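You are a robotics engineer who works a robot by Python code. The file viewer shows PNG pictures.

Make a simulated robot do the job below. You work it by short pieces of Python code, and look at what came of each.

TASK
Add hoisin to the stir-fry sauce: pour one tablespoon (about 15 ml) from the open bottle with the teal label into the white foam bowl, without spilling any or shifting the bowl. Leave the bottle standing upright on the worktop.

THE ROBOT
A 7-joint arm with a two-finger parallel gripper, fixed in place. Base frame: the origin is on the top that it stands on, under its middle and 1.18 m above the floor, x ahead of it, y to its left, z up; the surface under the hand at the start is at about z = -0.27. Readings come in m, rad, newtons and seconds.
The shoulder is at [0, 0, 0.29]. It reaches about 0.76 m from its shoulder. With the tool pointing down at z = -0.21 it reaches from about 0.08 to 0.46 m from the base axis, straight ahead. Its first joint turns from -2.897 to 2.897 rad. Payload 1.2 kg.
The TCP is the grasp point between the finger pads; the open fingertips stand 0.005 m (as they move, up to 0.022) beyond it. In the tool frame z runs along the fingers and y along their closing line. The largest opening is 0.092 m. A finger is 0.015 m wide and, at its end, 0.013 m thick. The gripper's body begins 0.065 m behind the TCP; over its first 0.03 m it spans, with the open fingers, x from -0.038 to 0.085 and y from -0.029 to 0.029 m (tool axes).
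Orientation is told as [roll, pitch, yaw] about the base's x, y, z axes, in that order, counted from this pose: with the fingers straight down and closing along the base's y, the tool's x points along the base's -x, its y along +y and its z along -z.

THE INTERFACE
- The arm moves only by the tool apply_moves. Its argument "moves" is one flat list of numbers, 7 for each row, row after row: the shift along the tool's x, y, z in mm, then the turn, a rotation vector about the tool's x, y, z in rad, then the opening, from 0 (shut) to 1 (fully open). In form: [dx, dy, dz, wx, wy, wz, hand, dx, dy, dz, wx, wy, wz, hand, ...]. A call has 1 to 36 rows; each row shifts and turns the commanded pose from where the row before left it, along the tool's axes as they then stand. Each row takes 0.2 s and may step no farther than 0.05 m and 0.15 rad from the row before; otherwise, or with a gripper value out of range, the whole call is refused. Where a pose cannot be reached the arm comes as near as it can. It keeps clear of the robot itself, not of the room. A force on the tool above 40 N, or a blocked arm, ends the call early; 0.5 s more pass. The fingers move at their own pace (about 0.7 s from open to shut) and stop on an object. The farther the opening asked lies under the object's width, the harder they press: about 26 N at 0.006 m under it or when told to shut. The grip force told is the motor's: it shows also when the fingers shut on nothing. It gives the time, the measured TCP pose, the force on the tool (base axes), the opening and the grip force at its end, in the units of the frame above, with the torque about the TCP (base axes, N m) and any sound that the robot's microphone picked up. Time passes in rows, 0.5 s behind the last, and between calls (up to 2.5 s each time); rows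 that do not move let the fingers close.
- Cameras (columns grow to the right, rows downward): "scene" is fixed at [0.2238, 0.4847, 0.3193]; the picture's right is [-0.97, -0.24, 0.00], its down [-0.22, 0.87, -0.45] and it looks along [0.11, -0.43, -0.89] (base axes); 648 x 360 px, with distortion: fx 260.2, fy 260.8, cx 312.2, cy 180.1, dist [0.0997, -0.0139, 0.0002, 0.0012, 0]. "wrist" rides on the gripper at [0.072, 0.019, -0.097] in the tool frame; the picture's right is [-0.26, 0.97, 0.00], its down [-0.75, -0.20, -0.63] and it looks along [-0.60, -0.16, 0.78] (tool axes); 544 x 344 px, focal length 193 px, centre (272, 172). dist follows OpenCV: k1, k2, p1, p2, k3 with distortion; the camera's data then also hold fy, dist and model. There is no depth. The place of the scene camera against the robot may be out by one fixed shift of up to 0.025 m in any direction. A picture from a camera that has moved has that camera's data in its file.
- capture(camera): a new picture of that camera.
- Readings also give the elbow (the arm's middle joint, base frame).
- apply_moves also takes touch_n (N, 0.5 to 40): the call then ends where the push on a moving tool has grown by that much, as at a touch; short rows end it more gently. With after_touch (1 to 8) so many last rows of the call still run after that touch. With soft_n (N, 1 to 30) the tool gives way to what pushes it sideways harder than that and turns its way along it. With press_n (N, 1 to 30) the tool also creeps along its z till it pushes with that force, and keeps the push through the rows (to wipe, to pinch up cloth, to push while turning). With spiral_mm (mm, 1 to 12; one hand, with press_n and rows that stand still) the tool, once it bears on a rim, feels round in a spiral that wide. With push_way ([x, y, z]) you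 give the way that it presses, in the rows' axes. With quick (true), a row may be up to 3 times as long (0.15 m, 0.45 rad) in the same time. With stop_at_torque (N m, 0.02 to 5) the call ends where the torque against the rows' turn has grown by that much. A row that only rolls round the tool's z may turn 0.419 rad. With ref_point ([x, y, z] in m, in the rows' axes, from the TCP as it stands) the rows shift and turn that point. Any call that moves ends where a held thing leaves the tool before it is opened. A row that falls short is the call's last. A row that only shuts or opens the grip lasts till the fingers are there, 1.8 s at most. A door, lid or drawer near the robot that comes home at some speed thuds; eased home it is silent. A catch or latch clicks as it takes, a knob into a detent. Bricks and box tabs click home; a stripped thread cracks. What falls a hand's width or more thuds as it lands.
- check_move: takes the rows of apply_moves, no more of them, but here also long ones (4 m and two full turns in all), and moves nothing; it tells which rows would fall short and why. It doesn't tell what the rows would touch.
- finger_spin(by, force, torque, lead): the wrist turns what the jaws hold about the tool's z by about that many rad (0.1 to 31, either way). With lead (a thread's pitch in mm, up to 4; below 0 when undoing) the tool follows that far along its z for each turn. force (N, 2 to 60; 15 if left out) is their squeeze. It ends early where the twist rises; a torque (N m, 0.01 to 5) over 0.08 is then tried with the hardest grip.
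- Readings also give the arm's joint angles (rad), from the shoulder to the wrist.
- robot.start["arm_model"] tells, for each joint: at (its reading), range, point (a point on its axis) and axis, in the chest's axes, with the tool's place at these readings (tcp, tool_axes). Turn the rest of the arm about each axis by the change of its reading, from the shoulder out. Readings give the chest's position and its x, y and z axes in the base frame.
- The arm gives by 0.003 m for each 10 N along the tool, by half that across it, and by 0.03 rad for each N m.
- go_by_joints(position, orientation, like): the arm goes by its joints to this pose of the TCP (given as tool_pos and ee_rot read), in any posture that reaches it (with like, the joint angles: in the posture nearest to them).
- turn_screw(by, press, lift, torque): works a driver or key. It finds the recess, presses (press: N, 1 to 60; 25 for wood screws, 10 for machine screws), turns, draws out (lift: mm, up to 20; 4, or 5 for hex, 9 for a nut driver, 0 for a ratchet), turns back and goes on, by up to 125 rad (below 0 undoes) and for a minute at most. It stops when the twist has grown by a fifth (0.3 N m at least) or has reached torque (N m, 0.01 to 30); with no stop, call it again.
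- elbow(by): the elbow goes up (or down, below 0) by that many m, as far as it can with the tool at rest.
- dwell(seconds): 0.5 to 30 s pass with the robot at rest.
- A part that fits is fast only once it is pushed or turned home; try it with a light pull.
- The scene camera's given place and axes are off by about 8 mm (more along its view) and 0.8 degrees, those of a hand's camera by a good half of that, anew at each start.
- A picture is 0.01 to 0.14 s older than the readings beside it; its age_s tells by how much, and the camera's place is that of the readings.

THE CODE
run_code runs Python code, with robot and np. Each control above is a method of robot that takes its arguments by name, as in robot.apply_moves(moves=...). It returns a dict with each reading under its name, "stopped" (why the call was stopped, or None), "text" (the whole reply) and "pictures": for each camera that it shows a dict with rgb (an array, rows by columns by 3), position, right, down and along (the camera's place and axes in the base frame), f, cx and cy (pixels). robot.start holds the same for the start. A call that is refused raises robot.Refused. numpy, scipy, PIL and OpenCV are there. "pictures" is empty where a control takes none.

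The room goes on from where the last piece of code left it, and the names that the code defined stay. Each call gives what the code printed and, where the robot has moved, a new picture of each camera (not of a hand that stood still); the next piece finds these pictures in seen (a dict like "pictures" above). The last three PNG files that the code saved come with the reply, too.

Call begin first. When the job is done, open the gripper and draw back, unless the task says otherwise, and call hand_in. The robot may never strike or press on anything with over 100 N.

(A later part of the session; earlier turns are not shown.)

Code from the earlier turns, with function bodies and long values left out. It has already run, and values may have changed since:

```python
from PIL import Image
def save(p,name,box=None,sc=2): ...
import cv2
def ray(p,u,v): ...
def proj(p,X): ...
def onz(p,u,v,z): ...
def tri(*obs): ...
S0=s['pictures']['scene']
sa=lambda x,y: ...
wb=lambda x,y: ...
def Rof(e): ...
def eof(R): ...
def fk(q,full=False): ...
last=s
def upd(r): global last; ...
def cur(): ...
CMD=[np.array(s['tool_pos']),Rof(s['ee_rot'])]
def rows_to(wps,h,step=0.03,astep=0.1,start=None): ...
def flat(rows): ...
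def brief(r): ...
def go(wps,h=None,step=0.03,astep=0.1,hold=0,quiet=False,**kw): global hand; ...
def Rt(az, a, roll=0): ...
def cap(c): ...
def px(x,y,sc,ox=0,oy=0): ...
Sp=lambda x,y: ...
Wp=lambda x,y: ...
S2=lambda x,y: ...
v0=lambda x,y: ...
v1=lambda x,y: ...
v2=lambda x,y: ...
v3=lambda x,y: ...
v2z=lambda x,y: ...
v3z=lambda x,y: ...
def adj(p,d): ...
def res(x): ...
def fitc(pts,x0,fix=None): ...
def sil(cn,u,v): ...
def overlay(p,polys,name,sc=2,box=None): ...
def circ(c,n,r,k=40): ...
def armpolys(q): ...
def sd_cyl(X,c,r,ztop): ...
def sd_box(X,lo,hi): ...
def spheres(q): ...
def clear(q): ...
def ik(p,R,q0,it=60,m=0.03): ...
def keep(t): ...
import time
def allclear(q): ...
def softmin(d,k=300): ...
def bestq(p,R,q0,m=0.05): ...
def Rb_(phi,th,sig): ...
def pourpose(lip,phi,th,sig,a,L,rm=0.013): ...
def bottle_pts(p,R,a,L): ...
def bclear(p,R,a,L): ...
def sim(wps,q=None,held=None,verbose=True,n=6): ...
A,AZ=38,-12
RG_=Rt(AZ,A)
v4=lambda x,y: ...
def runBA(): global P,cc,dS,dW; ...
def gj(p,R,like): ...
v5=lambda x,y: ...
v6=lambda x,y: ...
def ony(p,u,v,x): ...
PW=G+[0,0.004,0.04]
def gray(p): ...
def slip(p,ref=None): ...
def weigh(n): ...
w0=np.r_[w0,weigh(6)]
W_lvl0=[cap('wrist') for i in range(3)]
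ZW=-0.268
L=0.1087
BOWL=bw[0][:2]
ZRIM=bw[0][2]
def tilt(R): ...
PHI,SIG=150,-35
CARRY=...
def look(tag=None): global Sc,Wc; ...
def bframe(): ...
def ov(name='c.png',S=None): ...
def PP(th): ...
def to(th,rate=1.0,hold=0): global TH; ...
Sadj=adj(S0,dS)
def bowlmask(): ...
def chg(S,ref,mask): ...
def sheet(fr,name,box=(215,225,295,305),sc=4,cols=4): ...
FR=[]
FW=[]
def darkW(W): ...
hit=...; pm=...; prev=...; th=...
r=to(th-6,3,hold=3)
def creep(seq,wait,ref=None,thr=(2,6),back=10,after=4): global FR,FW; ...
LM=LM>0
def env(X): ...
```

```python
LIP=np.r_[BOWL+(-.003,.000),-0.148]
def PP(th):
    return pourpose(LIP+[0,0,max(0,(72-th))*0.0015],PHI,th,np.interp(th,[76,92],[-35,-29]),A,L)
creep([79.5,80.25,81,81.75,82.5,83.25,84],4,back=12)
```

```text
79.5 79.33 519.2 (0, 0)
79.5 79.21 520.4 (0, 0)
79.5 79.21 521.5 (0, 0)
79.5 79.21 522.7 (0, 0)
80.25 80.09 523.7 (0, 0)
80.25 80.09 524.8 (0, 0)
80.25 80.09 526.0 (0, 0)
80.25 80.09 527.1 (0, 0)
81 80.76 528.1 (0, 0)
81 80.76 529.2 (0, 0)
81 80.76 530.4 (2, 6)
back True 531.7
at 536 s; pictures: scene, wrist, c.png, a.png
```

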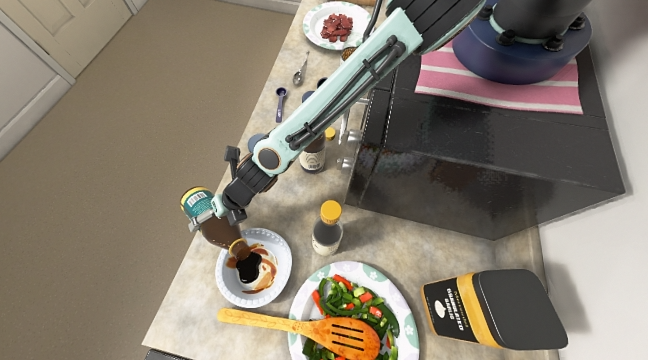

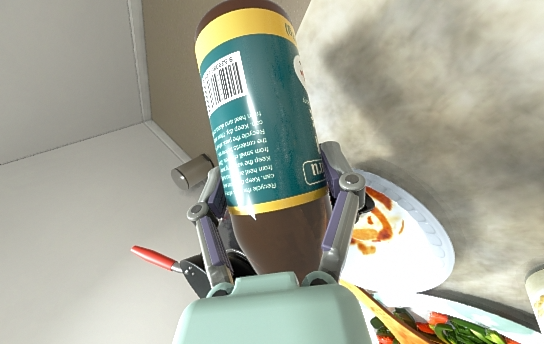

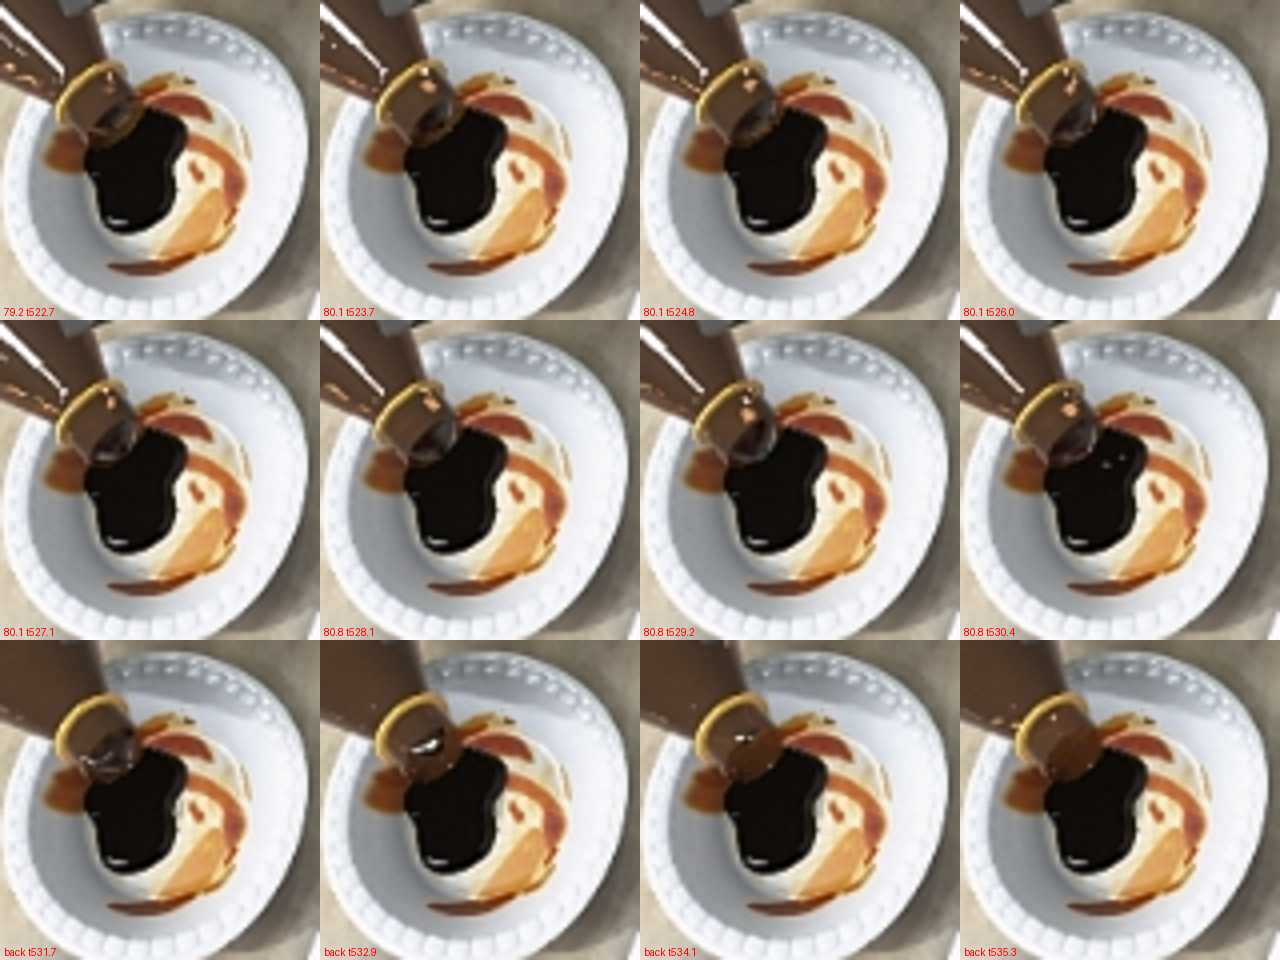

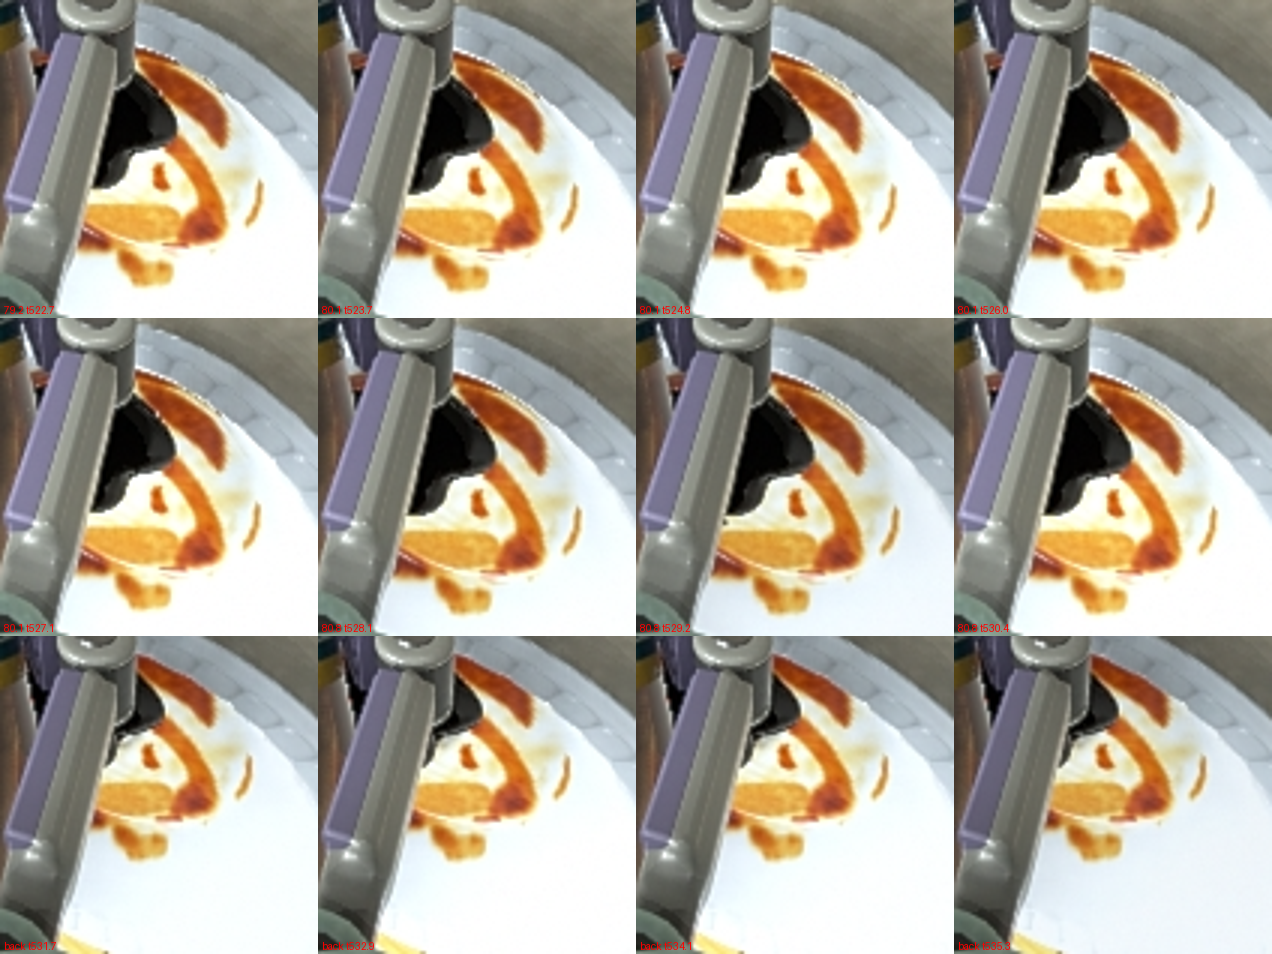

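```python
Sb=cap('scene');print('change since start',chg(Sb,Sc,bowlmask()&LM))
def puddle(S):
    g_=S['rgb'].astype(float).max(2);m=bowlmask();return float(np.clip((120-g_)/90,0,1)[m].sum())
print(puddle(Sc),puddle(Sb))
creep([80.5,81.5,82.2],4,ref=Sb,thr=(90,400),back=13,after=3)
print(puddle(cap('scene')))
```

```text
change since start (12, 18)
503.2777777777778 507.3888888888889
80.5 80.09 540.3 (1, 1)
80.5 80.09 541.4 (0, 1)
80.5 80.09 542.6 (0, 1)
80.5 80.09 543.7 (0, 1)
81.5 81.57 544.7 (0, 1)
81.5 81.61 545.8 (6, 13)
81.5 81.61 547.0 (19, 35)
81.5 81.61 548.1 (42, 62)
82.2 82.14 548.9 (128, 184)
back True 550.3
529.5777777777778
at 555 s; pictures: scene, wrist, c.png, a.png
```

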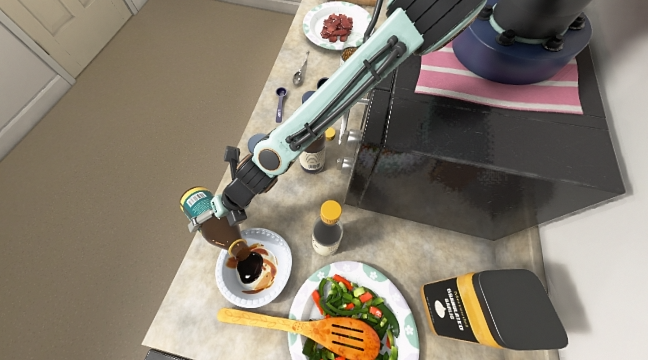

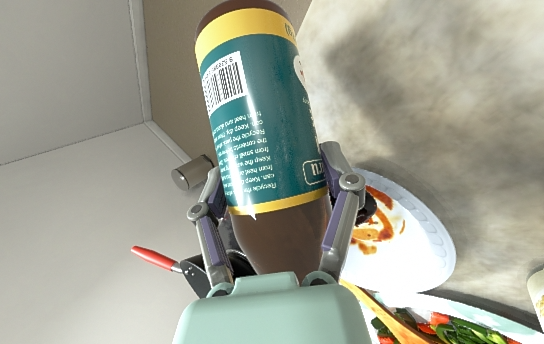

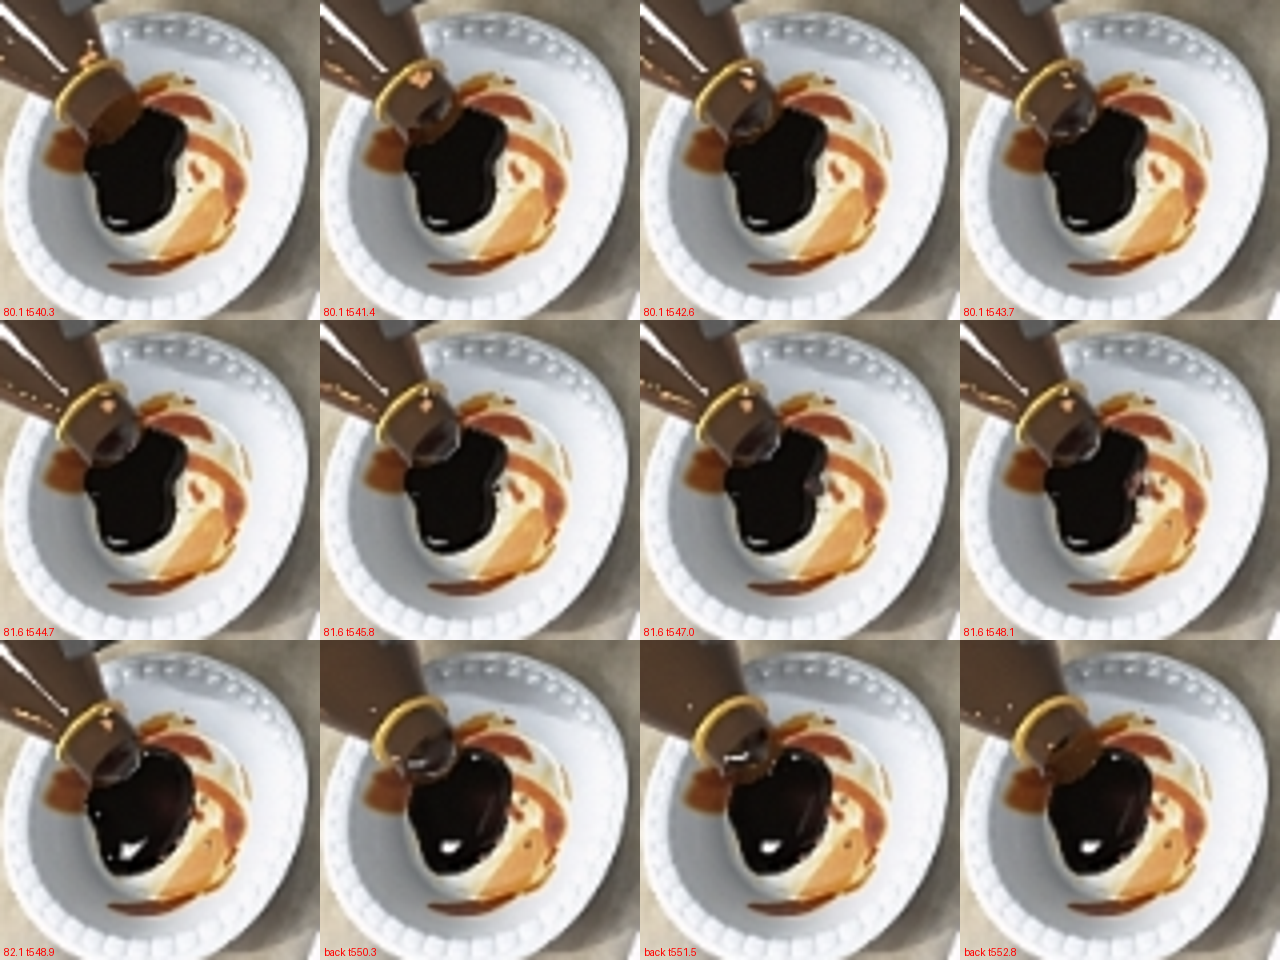

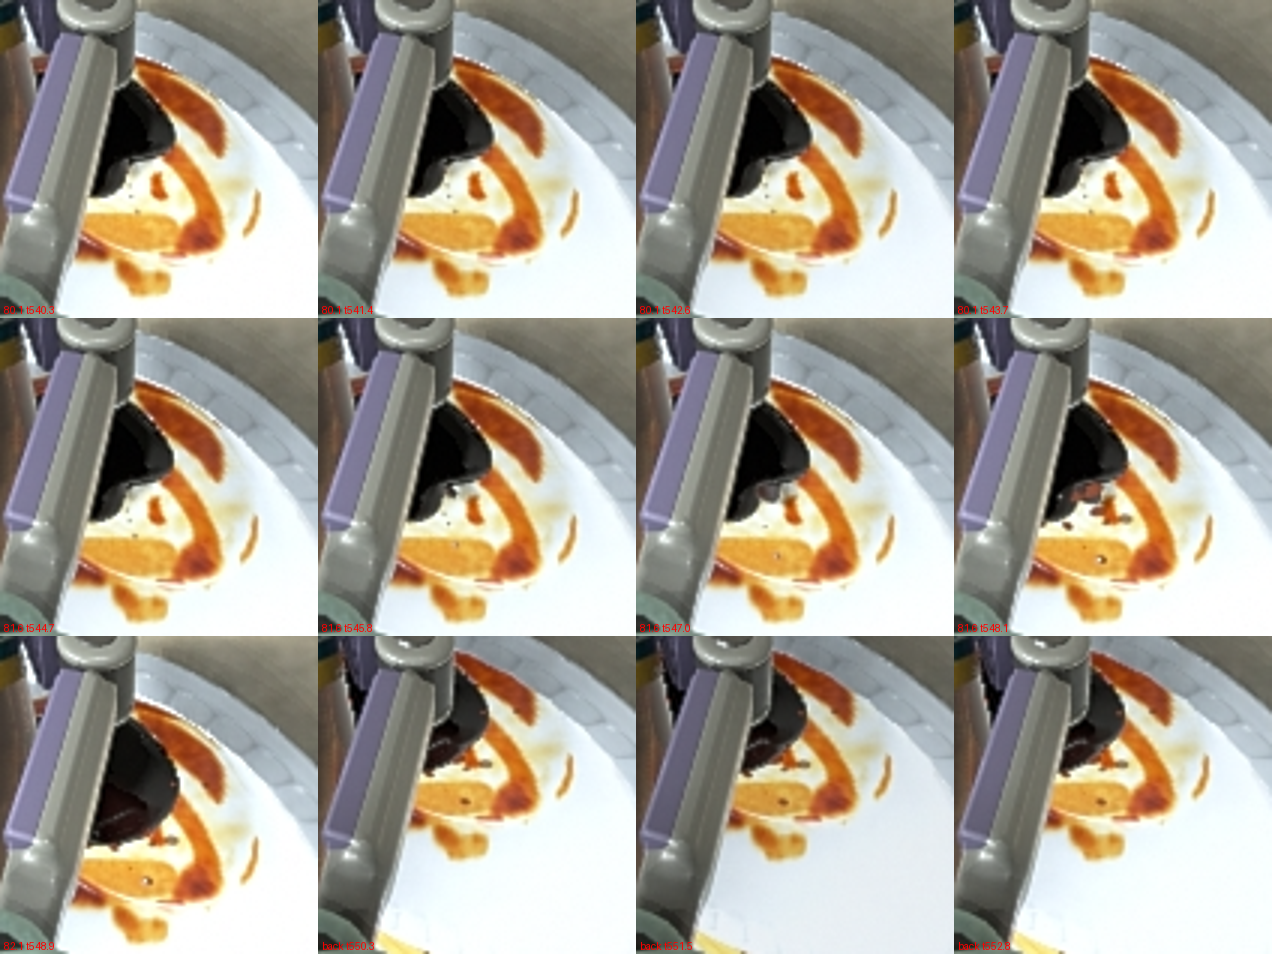

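```python
w1=weigh(3)
for dz in(0,-.01,-.018):
    print(dz);sim([PP(70)]+[pourpose(LIP+[0,0,dz*min(1,(th-72)/9)],PHI,th,np.interp(th,[76,92],[-35,-29]),A,L) for th in(76,81,84,87)],held=(A,L),n=3)
Sb=cap('scene');save(Sb,'b.png',(200,210,310,320),8)
```

```text
Traceback (most recent call last):
  File "code33", line 2, in <module>
    w1=weigh(3)
  File "code23", line 15, in weigh
    r=upd(robot.dwell(seconds=30));o.append(r['mean force'])
          ~~~~~~~~~~~^^^^^^^^^^^^
Refused: the controller broke the call off; the robot may have moved
at 582 s; pictures: scene, wrist
```

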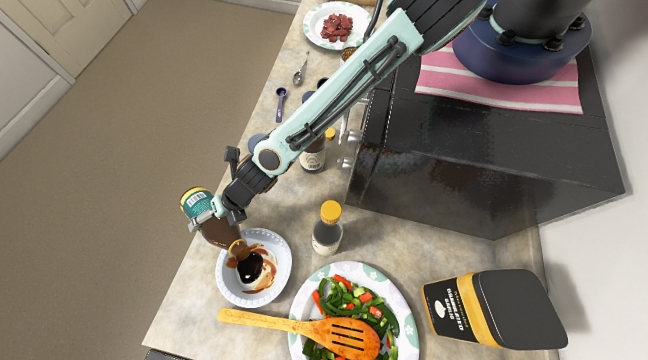

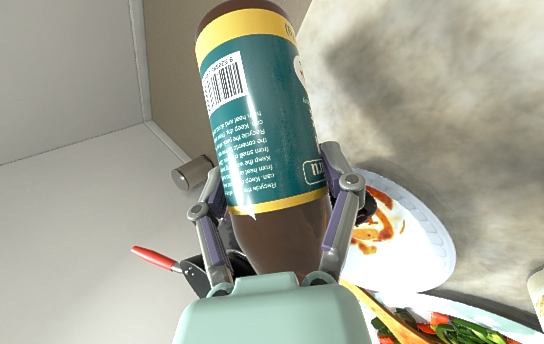

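```python
t0=time.time();r=upd(robot.dwell(seconds=1));print(r['text'],time.time()-t0)
print((cur()[0]-CMD[0])*1000,tilt(cur()[1]),slip(cap('wrist')))
t0=time.time();r=upd(robot.dwell(seconds=5));print(r['mean force'],time.time()-t0)
```

```text
time_s: 585.1
tool_pos: [0.437, 0.3729, -0.1692]
ee_rot: [-0.579, 0.191, 2.255]
force: [-0.4, 0.2, -5.1]
mean force: [0.14, -0.24, -4.71]
ft_torque: [0.06, 0.13, -0.02]
opening: 0.0637
gripper_force: 25.5
joint angles: [-0.93, 1.911, -0.536, 0.546, -0.065, 0.194, -1.047]
elbow: [0.1709, 0.2054, 0.1682]
chest position: [0.0001, 0.0002, 0.2897]
chest axes: [[1.0, 0.0, -0.0001], [0.0, 1.0, -0.0001], [0.0001, 0.0001, 1.0]] 60.998547315597534
[-0.29956006 -0.48402923  1.04739302] 69.1239594021766 [(0.11, -1.07, 0.78), (0.08, -0.95, 0.54), (0.05, -0.82, 0.92)]
[0.06, 0.02, -4.92] 79.15394425392151
at 590 s; pictures: scene, wrist
```

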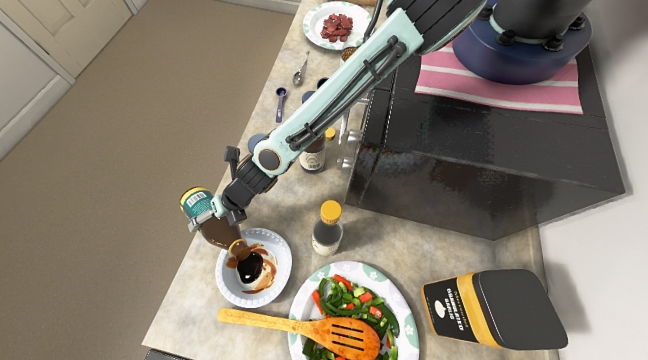

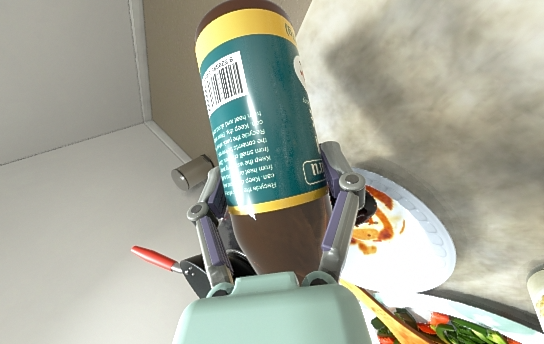

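```python
for dz in(-.01,-.016):
    print(dz);sim([PP(70)]+[pourpose(LIP+[0,0,dz*min(1,(th-72)/9)],PHI,th,np.interp(th,[76,92],[-35,-29]),A,L) for th in(76,81,83,86)],held=(A,L),n=3)
t0=time.time();Sb=cap('scene');print(time.time()-t0);save(Sb,'b.png',(200,210,310,320),8)
Wb=cap('wrist');save(Wb,'a.png',(300,150,470,310),5)
```

```text
-0.01
[ 0.438  0.373 -0.17 ] e 0.0 [-0.93  1.93 -0.54  0.51 -0.05  0.22 -1.04] (0.03, 'bowl', 'f') (0.033, 'bowl')
[ 0.439  0.372 -0.166] e 0.0 [-0.98  1.95 -0.58  0.52  0.05  0.23 -1.04] (0.032, 'bowl', 'f') (0.036, 'bowl')
[ 0.44   0.372 -0.162] e 0.0002 [-1.01  1.98 -0.62  0.47  0.11  0.31 -1.05] (0.034, 'yel', 'j6') (0.037, 'bowl')
[ 0.44   0.372 -0.158] e 0.0 [-1.02  1.98 -0.63  0.47  0.13  0.33 -1.06] (0.033, 'yel', 'j6') (0.039, 'bowl')
[ 0.44   0.372 -0.153] e 0.0001 [-1.04  1.98 -0.66  0.46  0.16  0.37 -1.07] (0.03, 'yel', 'j6') (0.042, 'bowl')
-0.016
[ 0.438  0.373 -0.17 ] e 0.0 [-0.93  1.93 -0.54  0.51 -0.05  0.22 -1.04] (0.03, 'bowl', 'f') (0.033, 'bowl')
[ 0.439  0.372 -0.169] e 0.0 [-0.97  1.96 -0.58  0.49  0.05  0.24 -1.04] (0.031, 'bowl', 'f') (0.034, 'bowl')
[ 0.44   0.372 -0.168] e 0.0048 [-0.97  2.03 -0.64  0.34  0.11  0.36 -1.05] (0.032, 'oven', 'fore') (0.032, 'bowl')
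[ 0.44   0.372 -0.164] e 0.0044 [-0.98  2.03 -0.66  0.35  0.13  0.39 -1.06] (0.032, 'oven', 'fore') (0.033, 'bowl')
[ 0.44   0.372 -0.159] e 0.0081 [-1.01  2.03 -0.7   0.34  0.15  0.43 -1.05] (0.032, 'yel', 'j6') (0.036, 'bowl')
43.86452651023865
at 593 s; pictures: b.png, a.png
```

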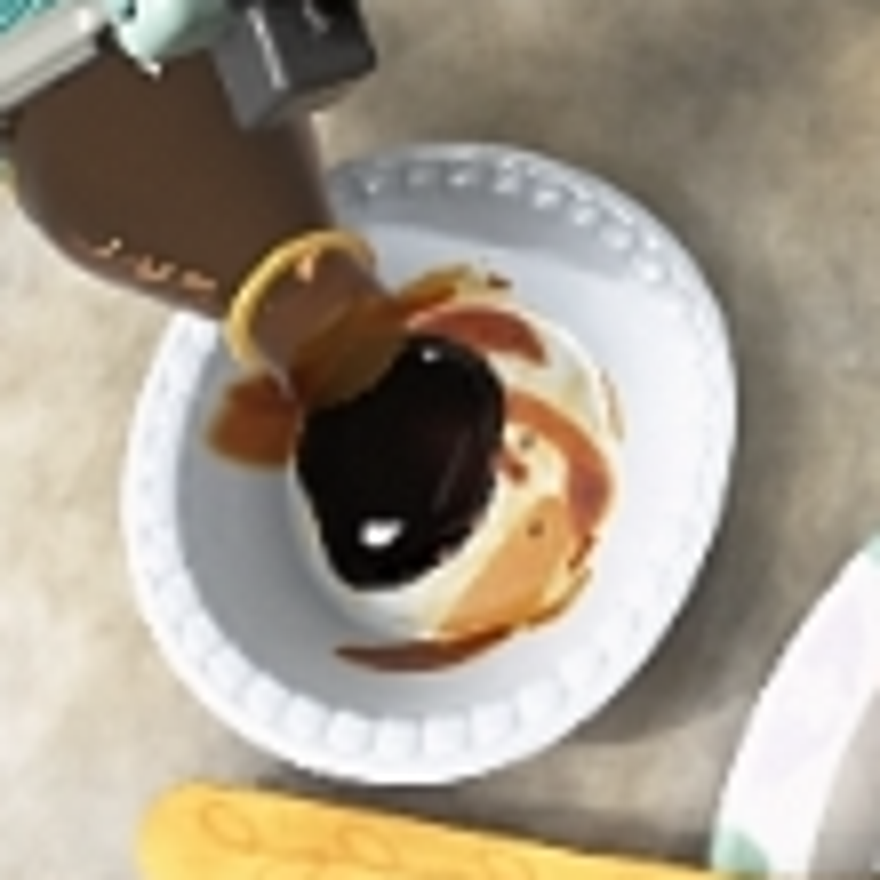

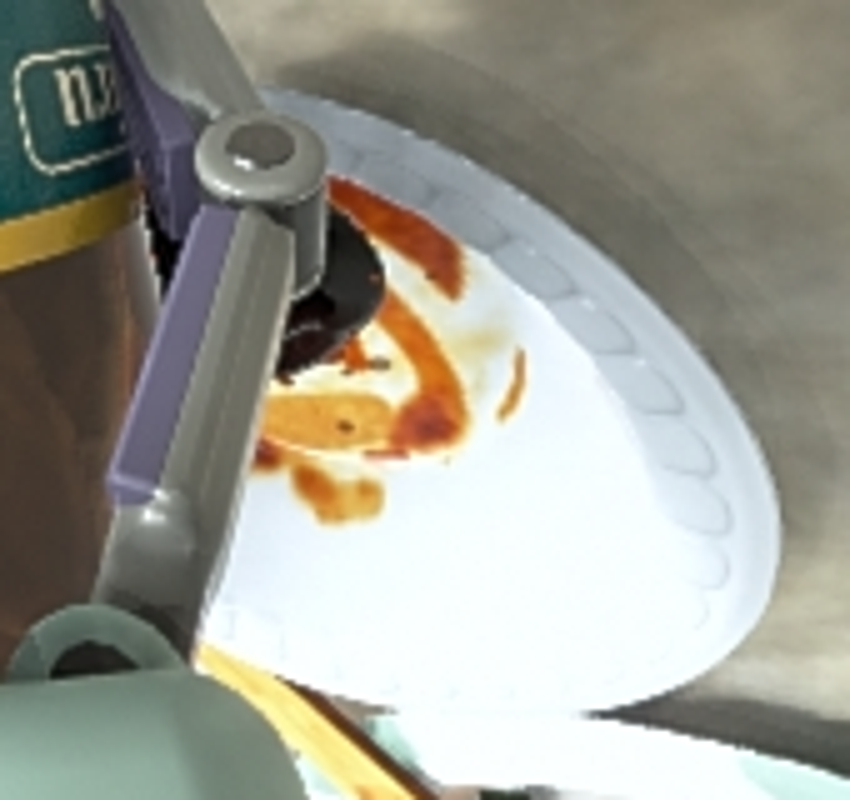

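```python
def PP(th):
    return pourpose(LIP+[0,0,max(0,(72-th))*0.0015-0.008*np.clip((th-72)/9,0,1)],PHI,th,np.interp(th,[76,92],[-35,-29]),A,L)
def dose(th,n,dt=1.0,maxpx=9999,after=2):
    global FR,FW
    FR=[];FW=[];t0=time.time()
    try:
        r=to(th,2.0)
        for k in range(n+1):
            if k: r=upd(robot.dwell(seconds=dt))
            S=cap('scene');W=cap('wrist');t=tilt(cur()[1]);a_=puddle(S)
            print(round(t,2),r['time_s'],round(a_),r.get('mean force'),round(time.time()-t0));FR.append((f'{t:.1f} t{r["time_s"]}',S));FW.append((f'{t:.1f} t{r["time_s"]}',W))
            if a_>maxpx or r['stopped']: break
    finally:
        r=to(69,4);print('back',r['time_s'])
    for k in range(after):
        if k: r=upd(robot.dwell(seconds=1.5))
        S=cap('scene');print(round(puddle(S)));FR.append((f'back t{r["time_s"]}',S));FW.append((f'back t{r["time_s"]}',cap('wrist')))
    sheet(FR[-12:],'c.png');sheet(FW[-12:],'a.png',(320,180,426,286),3)
print(puddle(Sb))
dose(82.6,6,maxpx=760)
```

```text
529.6222222222223
82.64 597.9 473 None 95
82.77 599.2 475 [-0.12, -0.1, -4.9] 128
82.77 600.5 477 [-0.06, -0.01, -4.53] 187
82.77 601.7 512 [0.17, 0.07, -4.79] 235
82.77 603.0 449 [-0.17, -0.03, -4.89] 265
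82.77 604.2 495 [-0.07, 0.01, -4.76] 297
82.77 605.4 459 [0.0, -0.25, -4.63] 321
back 607.1
486
580
at 609 s; pictures: scene, wrist, c.png, a.png
```

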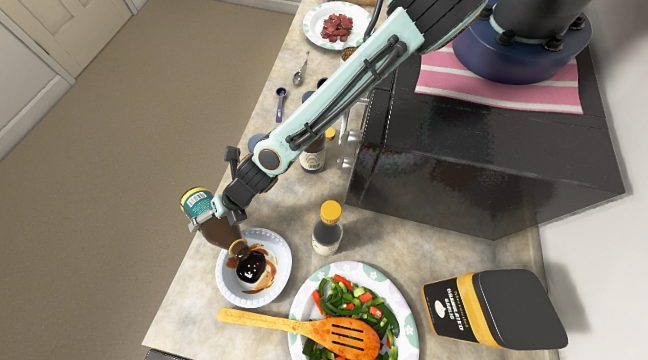

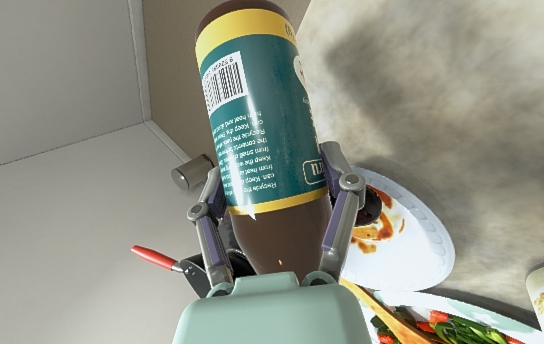

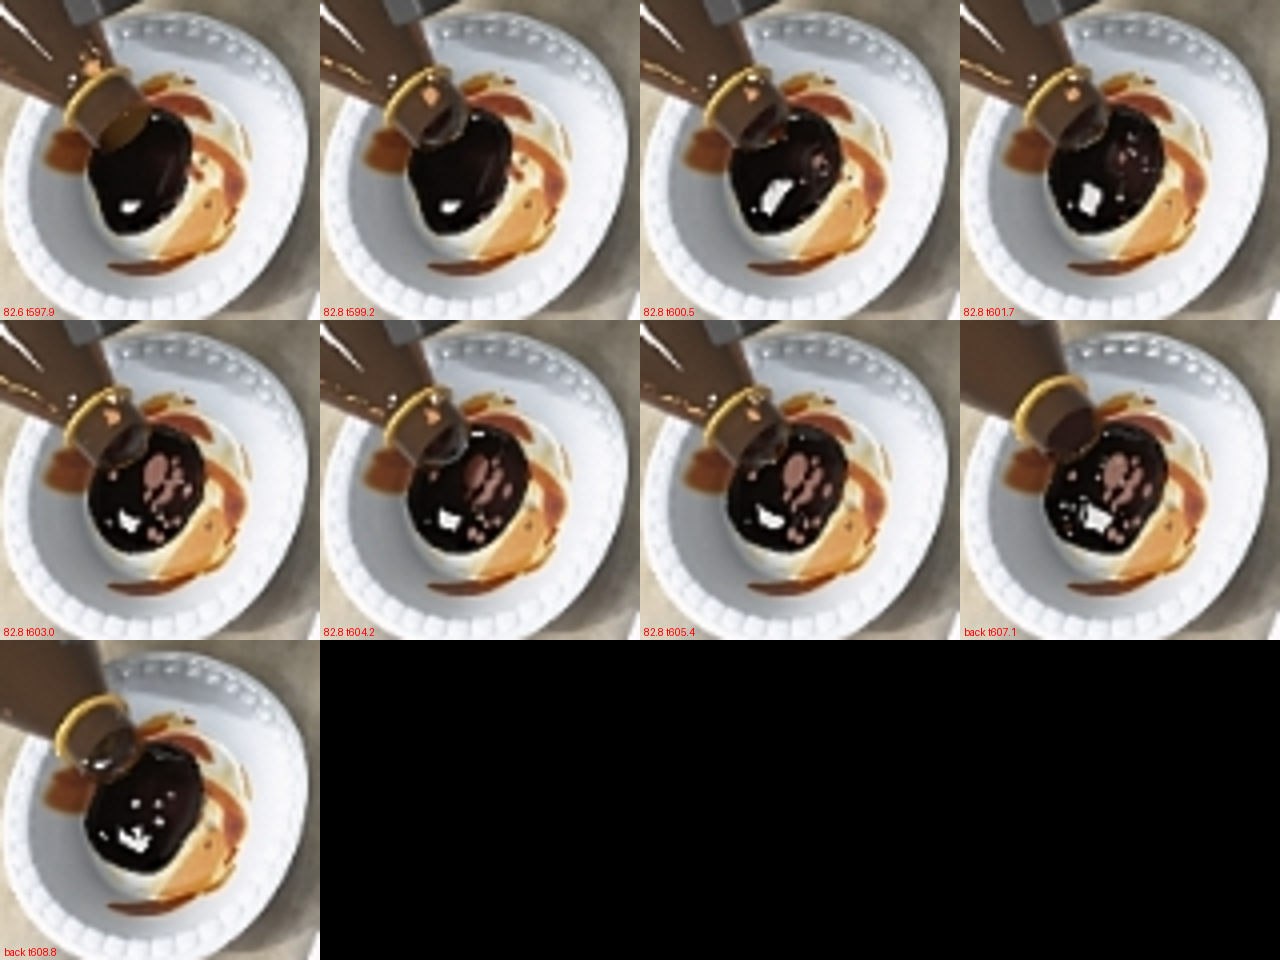

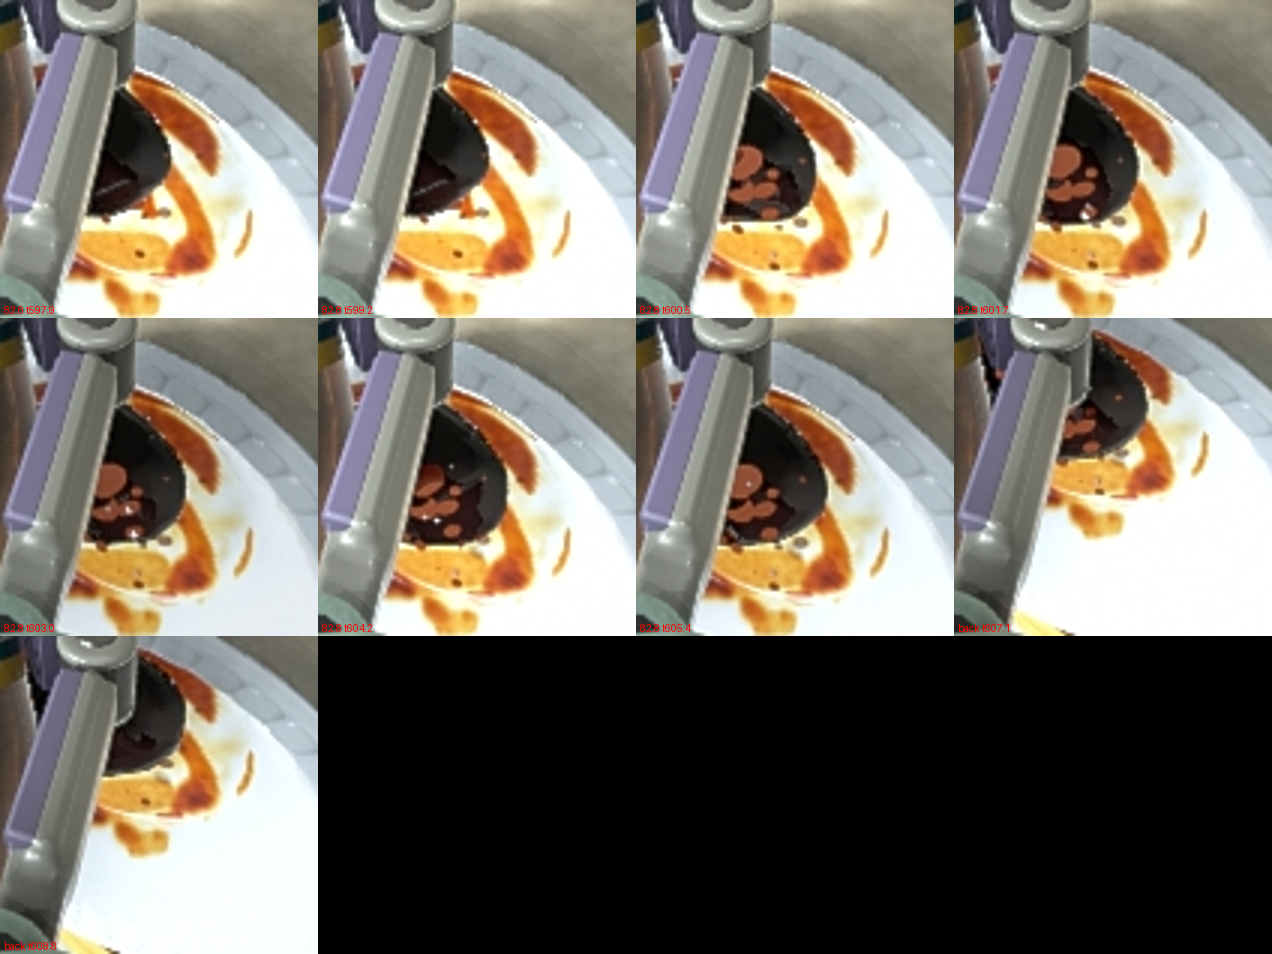

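```python
t0=time.time()
r=to(62,2);r=upd(robot.dwell(seconds=3))
Sd=cap('scene');save(Sd,'b.png',(200,210,310,320),8)
sim(CARRY[::-1]+[(PW,RG_)],held=(A,L),n=3)
r=go(CARRY[::-1][:3],step=0.015,astep=0.08,hold=0,touch_n=6);print(time.time()-t0)
```

```text
[ 0.435  0.37  -0.173] e 0.0001 [-0.86  1.91 -0.49  0.51 -0.18  0.2  -1.05] (0.026, 'bowl', 'f') (0.024, 'top')
[ 0.453  0.349 -0.146] e 0.0001 [-0.87  1.74 -0.37  0.87 -0.04 -0.07 -0.84] (0.036, 'bowl', 'f') (0.03, 'top')
[ 0.467  0.327 -0.125] e 0.0 [-0.82  1.65 -0.23  1.03  0.13 -0.22 -0.59] (0.052, 'blue', 'cam') (0.047, 'top')
[ 0.475  0.304 -0.114] e 0.0 [-0.76  1.62 -0.08  1.1   0.34 -0.33 -0.31] (0.039, 'blue', 'cam') (0.057, 'top')
[ 0.476  0.28  -0.113] e 0.0 [-0.7   1.64  0.09  1.1   0.55 -0.39 -0.01] (0.037, 'blue', 'cam') (0.057, 'top')
[ 0.471  0.256 -0.121] e 0.0 [-0.64  1.7   0.25  1.05  0.75 -0.42  0.29] (0.046, 'blue', 'cam') (0.049, 'top')
[ 0.462  0.231 -0.135] e 0.0 [-0.59  1.77  0.41  0.96  0.9  -0.43  0.57] (0.043, 'oven', 'j5') (0.04, 'top')
{'time_s': 617.2, 'stopped': None, 'tool_pos': [0.4669, 0.3244, -0.1248], 'ee_rot': [-0.713, -0.318, 1.615], 'force': [0.4, -0.2, -5.0], 'ft_torque': [0.09, 0.04, -0.02], 'opening': 0.0637, 'gripper_force': 25.4, 'joint angles': [-0.822, 1.648, -0.229, 1.042, 0.133, -0.232, -0.59], 'elbow': [0.1971, 0.2053, 0.2413]}
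err mm [-0.3 -2.1  0.6] rot [ 0.001 -0.002 -0.001]
145.55456161499023
at 617 s; pictures: scene, wrist, b.png
```

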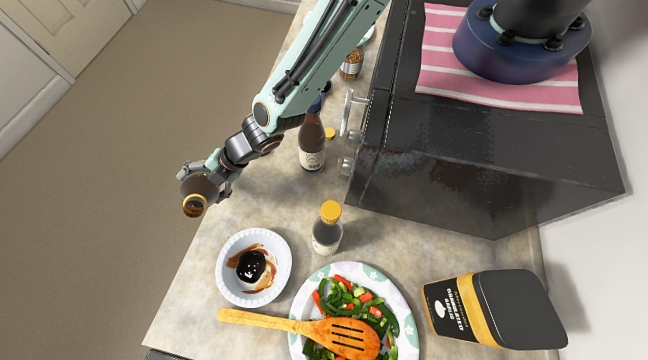

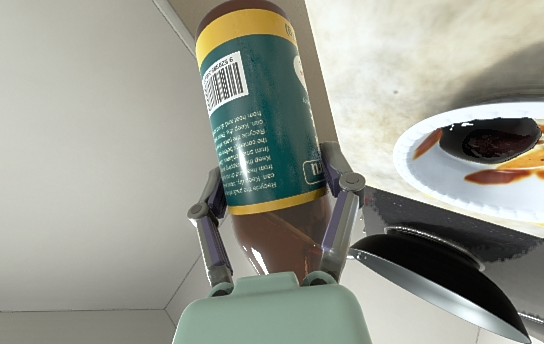

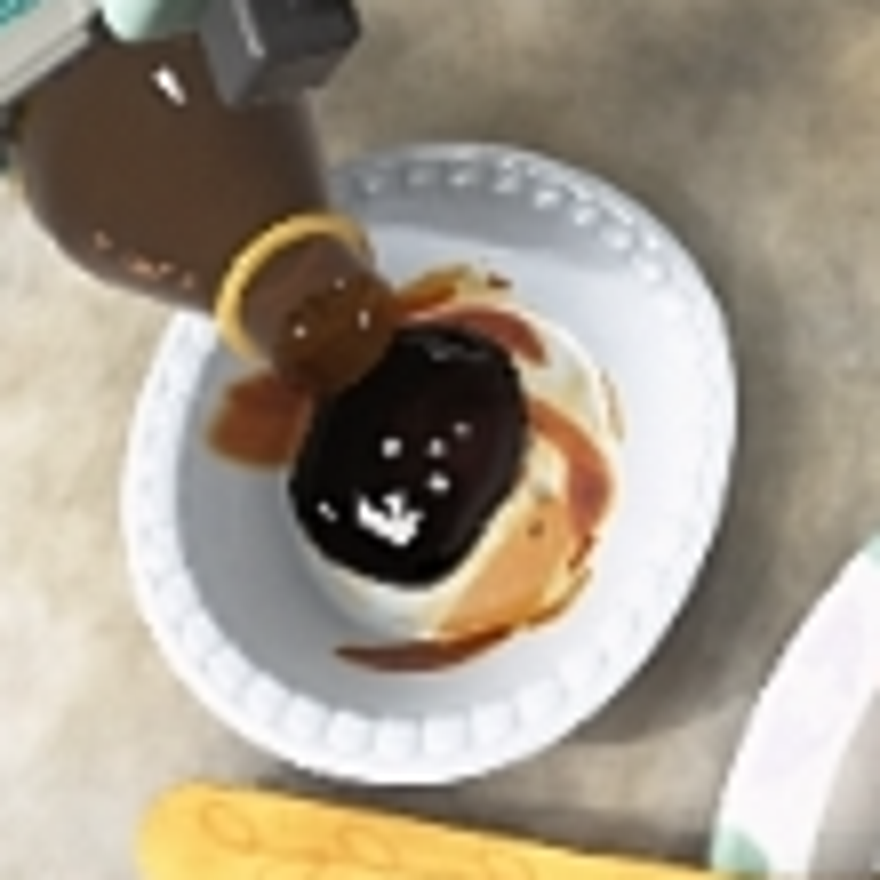

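```python
t0=time.time()
r=go(CARRY[::-1][3:]+[(PW,RG_)],step=0.015,astep=0.08,hold=3,touch_n=6);print(time.time()-t0)
r=upd(robot.dwell(seconds=6));print(r['mean force'],time.time()-t0)
W1=cap('wrist');print(slip(W1),time.time()-t0)
def pair(a,b,name,box=(215,180,345,285),sc=5):
    ims=[Image.fromarray(x['rgb']).crop(box).resize(((box[2]-box[0])*sc,(box[3]-box[1])*sc),Image.BICUBIC) for x in(a,b)]
    im=Image.new('RGB',(ims[0].width*2,ims[0].height));im.paste(ims[0],(0,0));im.paste(ims[1],(ims[0].width,0));im.save(name)
pair(W_lvl0[0],W1,'a.png')
S1=cap('scene');pair(S0,S1,'b.png',(190,170,320,320),5)
```

```text
{'time_s': 624.9, 'stopped': None, 'tool_pos': [0.4615, 0.2298, -0.134], 'ee_rot': [0.0, -0.907, -0.209], 'force': [-1.5, 0.1, -5.3], 'ft_torque': [0.03, 0.04, -0.02], 'opening': 0.0637, 'gripper_force': 25.4, 'joint angles': [-0.588, 1.766, 0.393, 0.977, 0.894, -0.424, 0.585], 'elbow': [0.224, 0.1638, 0.2072]}
err mm [-0.5 -1.   1. ] rot [0.    0.001 0.   ]
130.2722852230072
[-0.02, 0.1, -4.72] 153.62566256523132
[(0.19, -1.43, 0.8), (0.01, -1.01, 0.95), (0.03, -0.91, 0.97)] 156.2719976902008
at 631 s; pictures: scene, wrist, a.png, b.png
```

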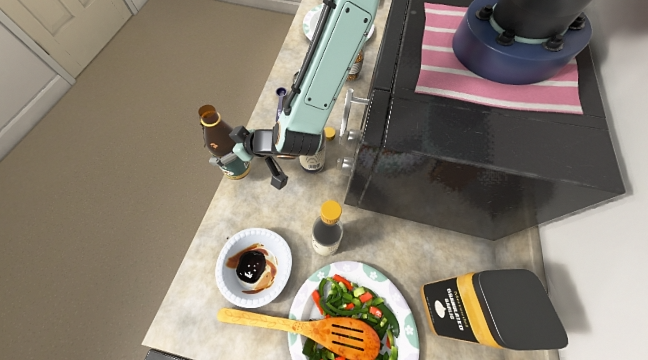

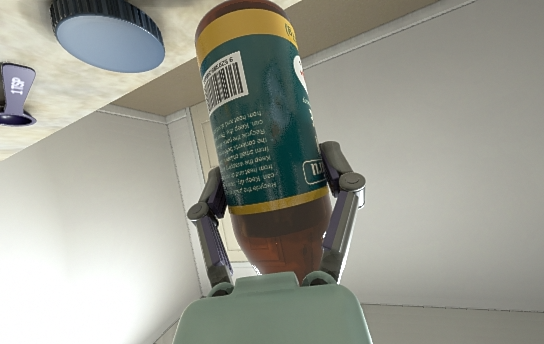

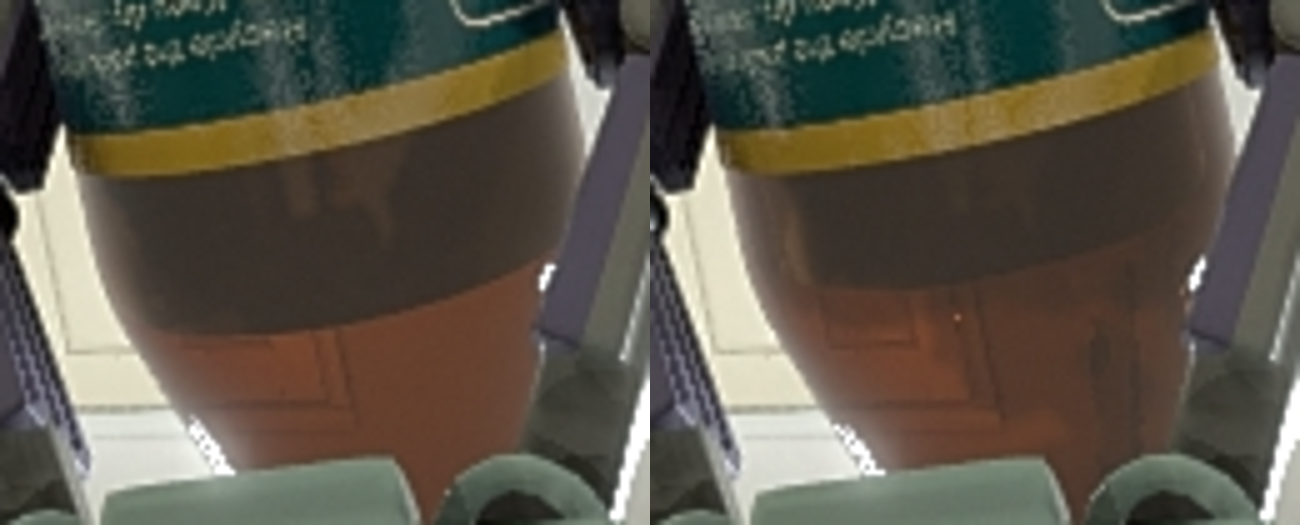

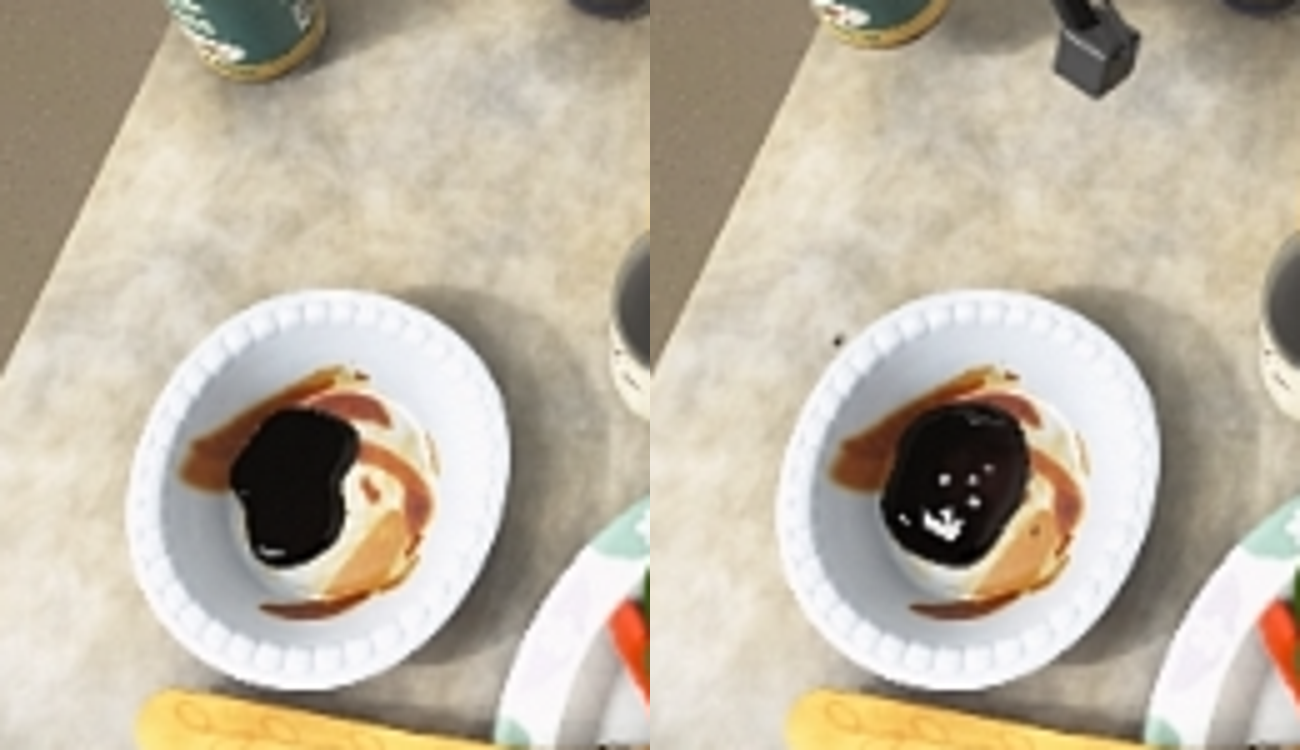

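```python
def weigh2(n,T=10,budget=900):
    o=[];t0=time.time()
    for i in range(n):
        r=upd(robot.dwell(seconds=T));o.append(r['mean force']);print(r['mean force'],round(time.time()-t0))
        if time.time()-t0>budget: break
    o=np.array(o);print('mean',o.mean(0).round(3),'se',(o.std(0)/np.sqrt(len(o))).round(3));return o
w1=weigh2(12)
W2=cap('wrist');print(slip(W2));pair(W_lvl0[0],W2,'a.png')
```

```text
[0.03, 0.05, -4.77] 33
[-0.07, -0.05, -4.77] 63
[0.03, 0.08, -4.84] 93
[0.04, 0.01, -4.8] 125
[0.06, 0.0, -4.78] 157
[-0.03, -0.12, -4.73] 185
[-0.04, -0.02, -4.81] 212
[-0.05, 0.0, -4.73] 242
[0.05, -0.06, -4.87] 271
[-0.02, 0.08, -4.81] 299
[0.07, -0.04, -4.79] 327
[0.08, -0.06, -4.85] 354
mean [ 0.013 -0.011 -4.796] se [0.014 0.017 0.012]
[(0.03, -0.81, 0.95), (-0.05, -1.2, 0.86), (-0.07, -1.22, 0.93)]
at 751 s; pictures: scene, wrist, a.png
```

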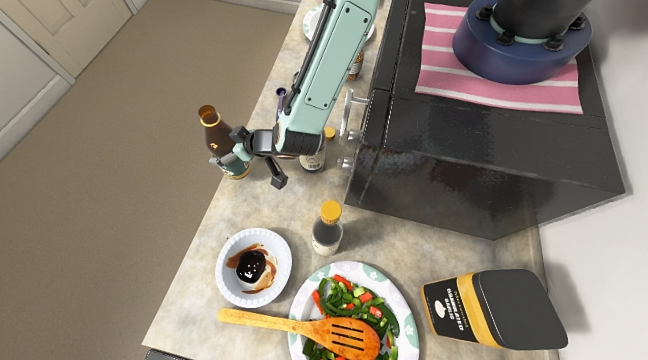

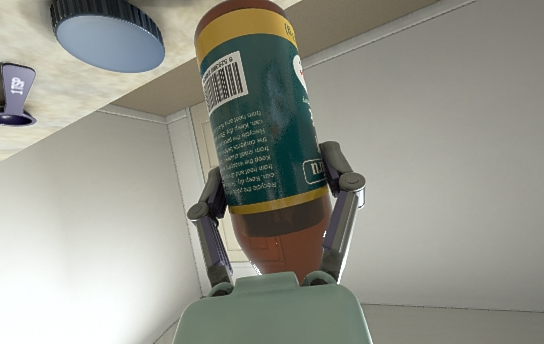

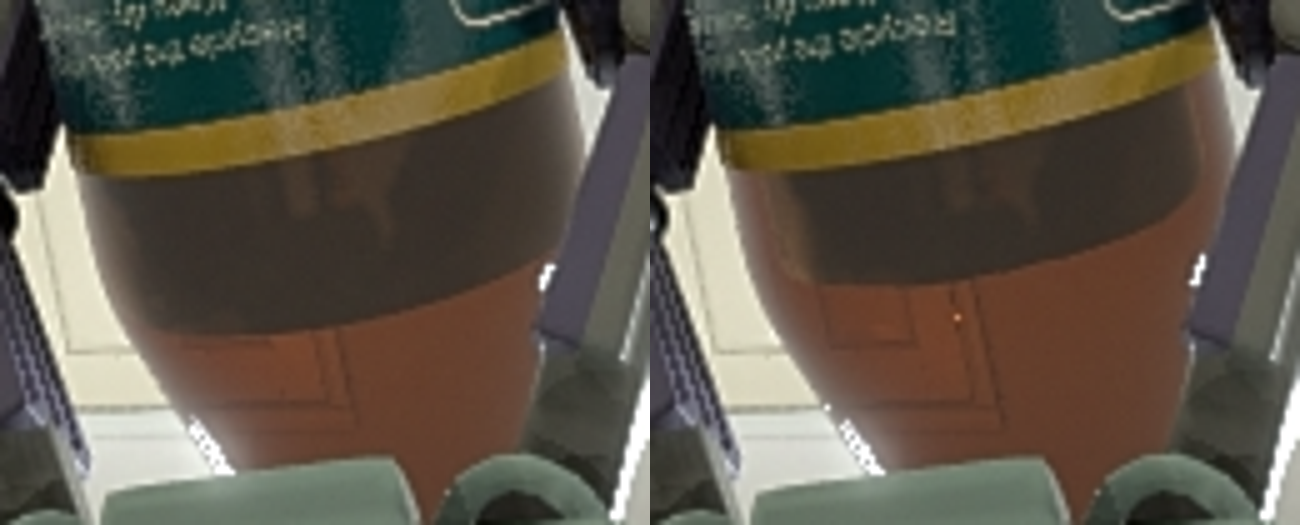

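```python
w1=np.r_[w1,weigh2(16)];print(w1.mean(0), (w1[:,2].mean()-w0[:,2].mean())/9.81*1000)
W2=cap('wrist');print(slip(W2))
pair(W_lvl0[0],W2,'a.png',(220,195,340,265),6)
def levelpts(W):
    im=W['rgb'].astype(float);red=cv2.GaussianBlur(im[...,0]-im[...,2],(0,0),0.7);o=[]
    for x in range(252,312,4):
        col=red[:,x];y0=int(222-(x-252)*.17);d=np.gradient(col)[y0:y0+34];j=d.argmax()
        if 0<j<33: o.append((x,y0+j+0.5*(d[j-1]-d[j+1])/(d[j-1]-2*d[j]+d[j+1])))
    return np.array(o)
print(levelpts(W_lvl0[0]).round(1).T,levelpts(W2).round(1).T)
```

```text
[0.0, -0.12, -4.8] 27
[0.05, -0.02, -4.78] 55
[-0.01, -0.03, -4.79] 82
[0.07, -0.06, -4.83] 109
[0.03, 0.06, -4.65] 135
[0.02, 0.01, -4.84] 161
[0.04, -0.03, -4.74] 187
[0.03, -0.03, -4.77] 212
[0.12, 0.03, -4.82] 237
[-0.03, 0.02, -4.79] 262
[0.04, -0.03, -4.7] 290
[-0.01, 0.0, -4.83] 317
[0.02, 0.03, -4.68] 342
[-0.03, 0.07, -4.81] 367
[0.01, -0.07, -4.85] 391
[0.03, 0.04, -4.81] 415
mean [ 0.024 -0.008 -4.781] se [0.009 0.012 0.014]
[ 0.01892857 -0.00928571 -4.78714286] 13.670452890636502
[(-0.04, -0.61, 0.95), (-0.07, -1.47, 0.8), (0.05, -1.7, 0.9)]
[[252.  256.  260.  264.  268.  272.  276.  280.  284.  288.  292.  296.
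  300.  304.  308. ]
 [246.3 246.5 247.  246.6 246.4 246.1 245.7 245.1 244.3 243.6 242.6 241.7
  240.4 239.2 237.8]] [[252.  256.  260.  264.  268.  272.  276.  280.  284.  288.  292.  296.
  300.  304.  308. ]
 [236.4 236.4 236.5 236.6 236.4 236.1 235.5 234.6 233.9 232.9 231.9 230.9
  230.  228.6 227.2]]
at 911 s; pictures: scene, wrist, a.png
```

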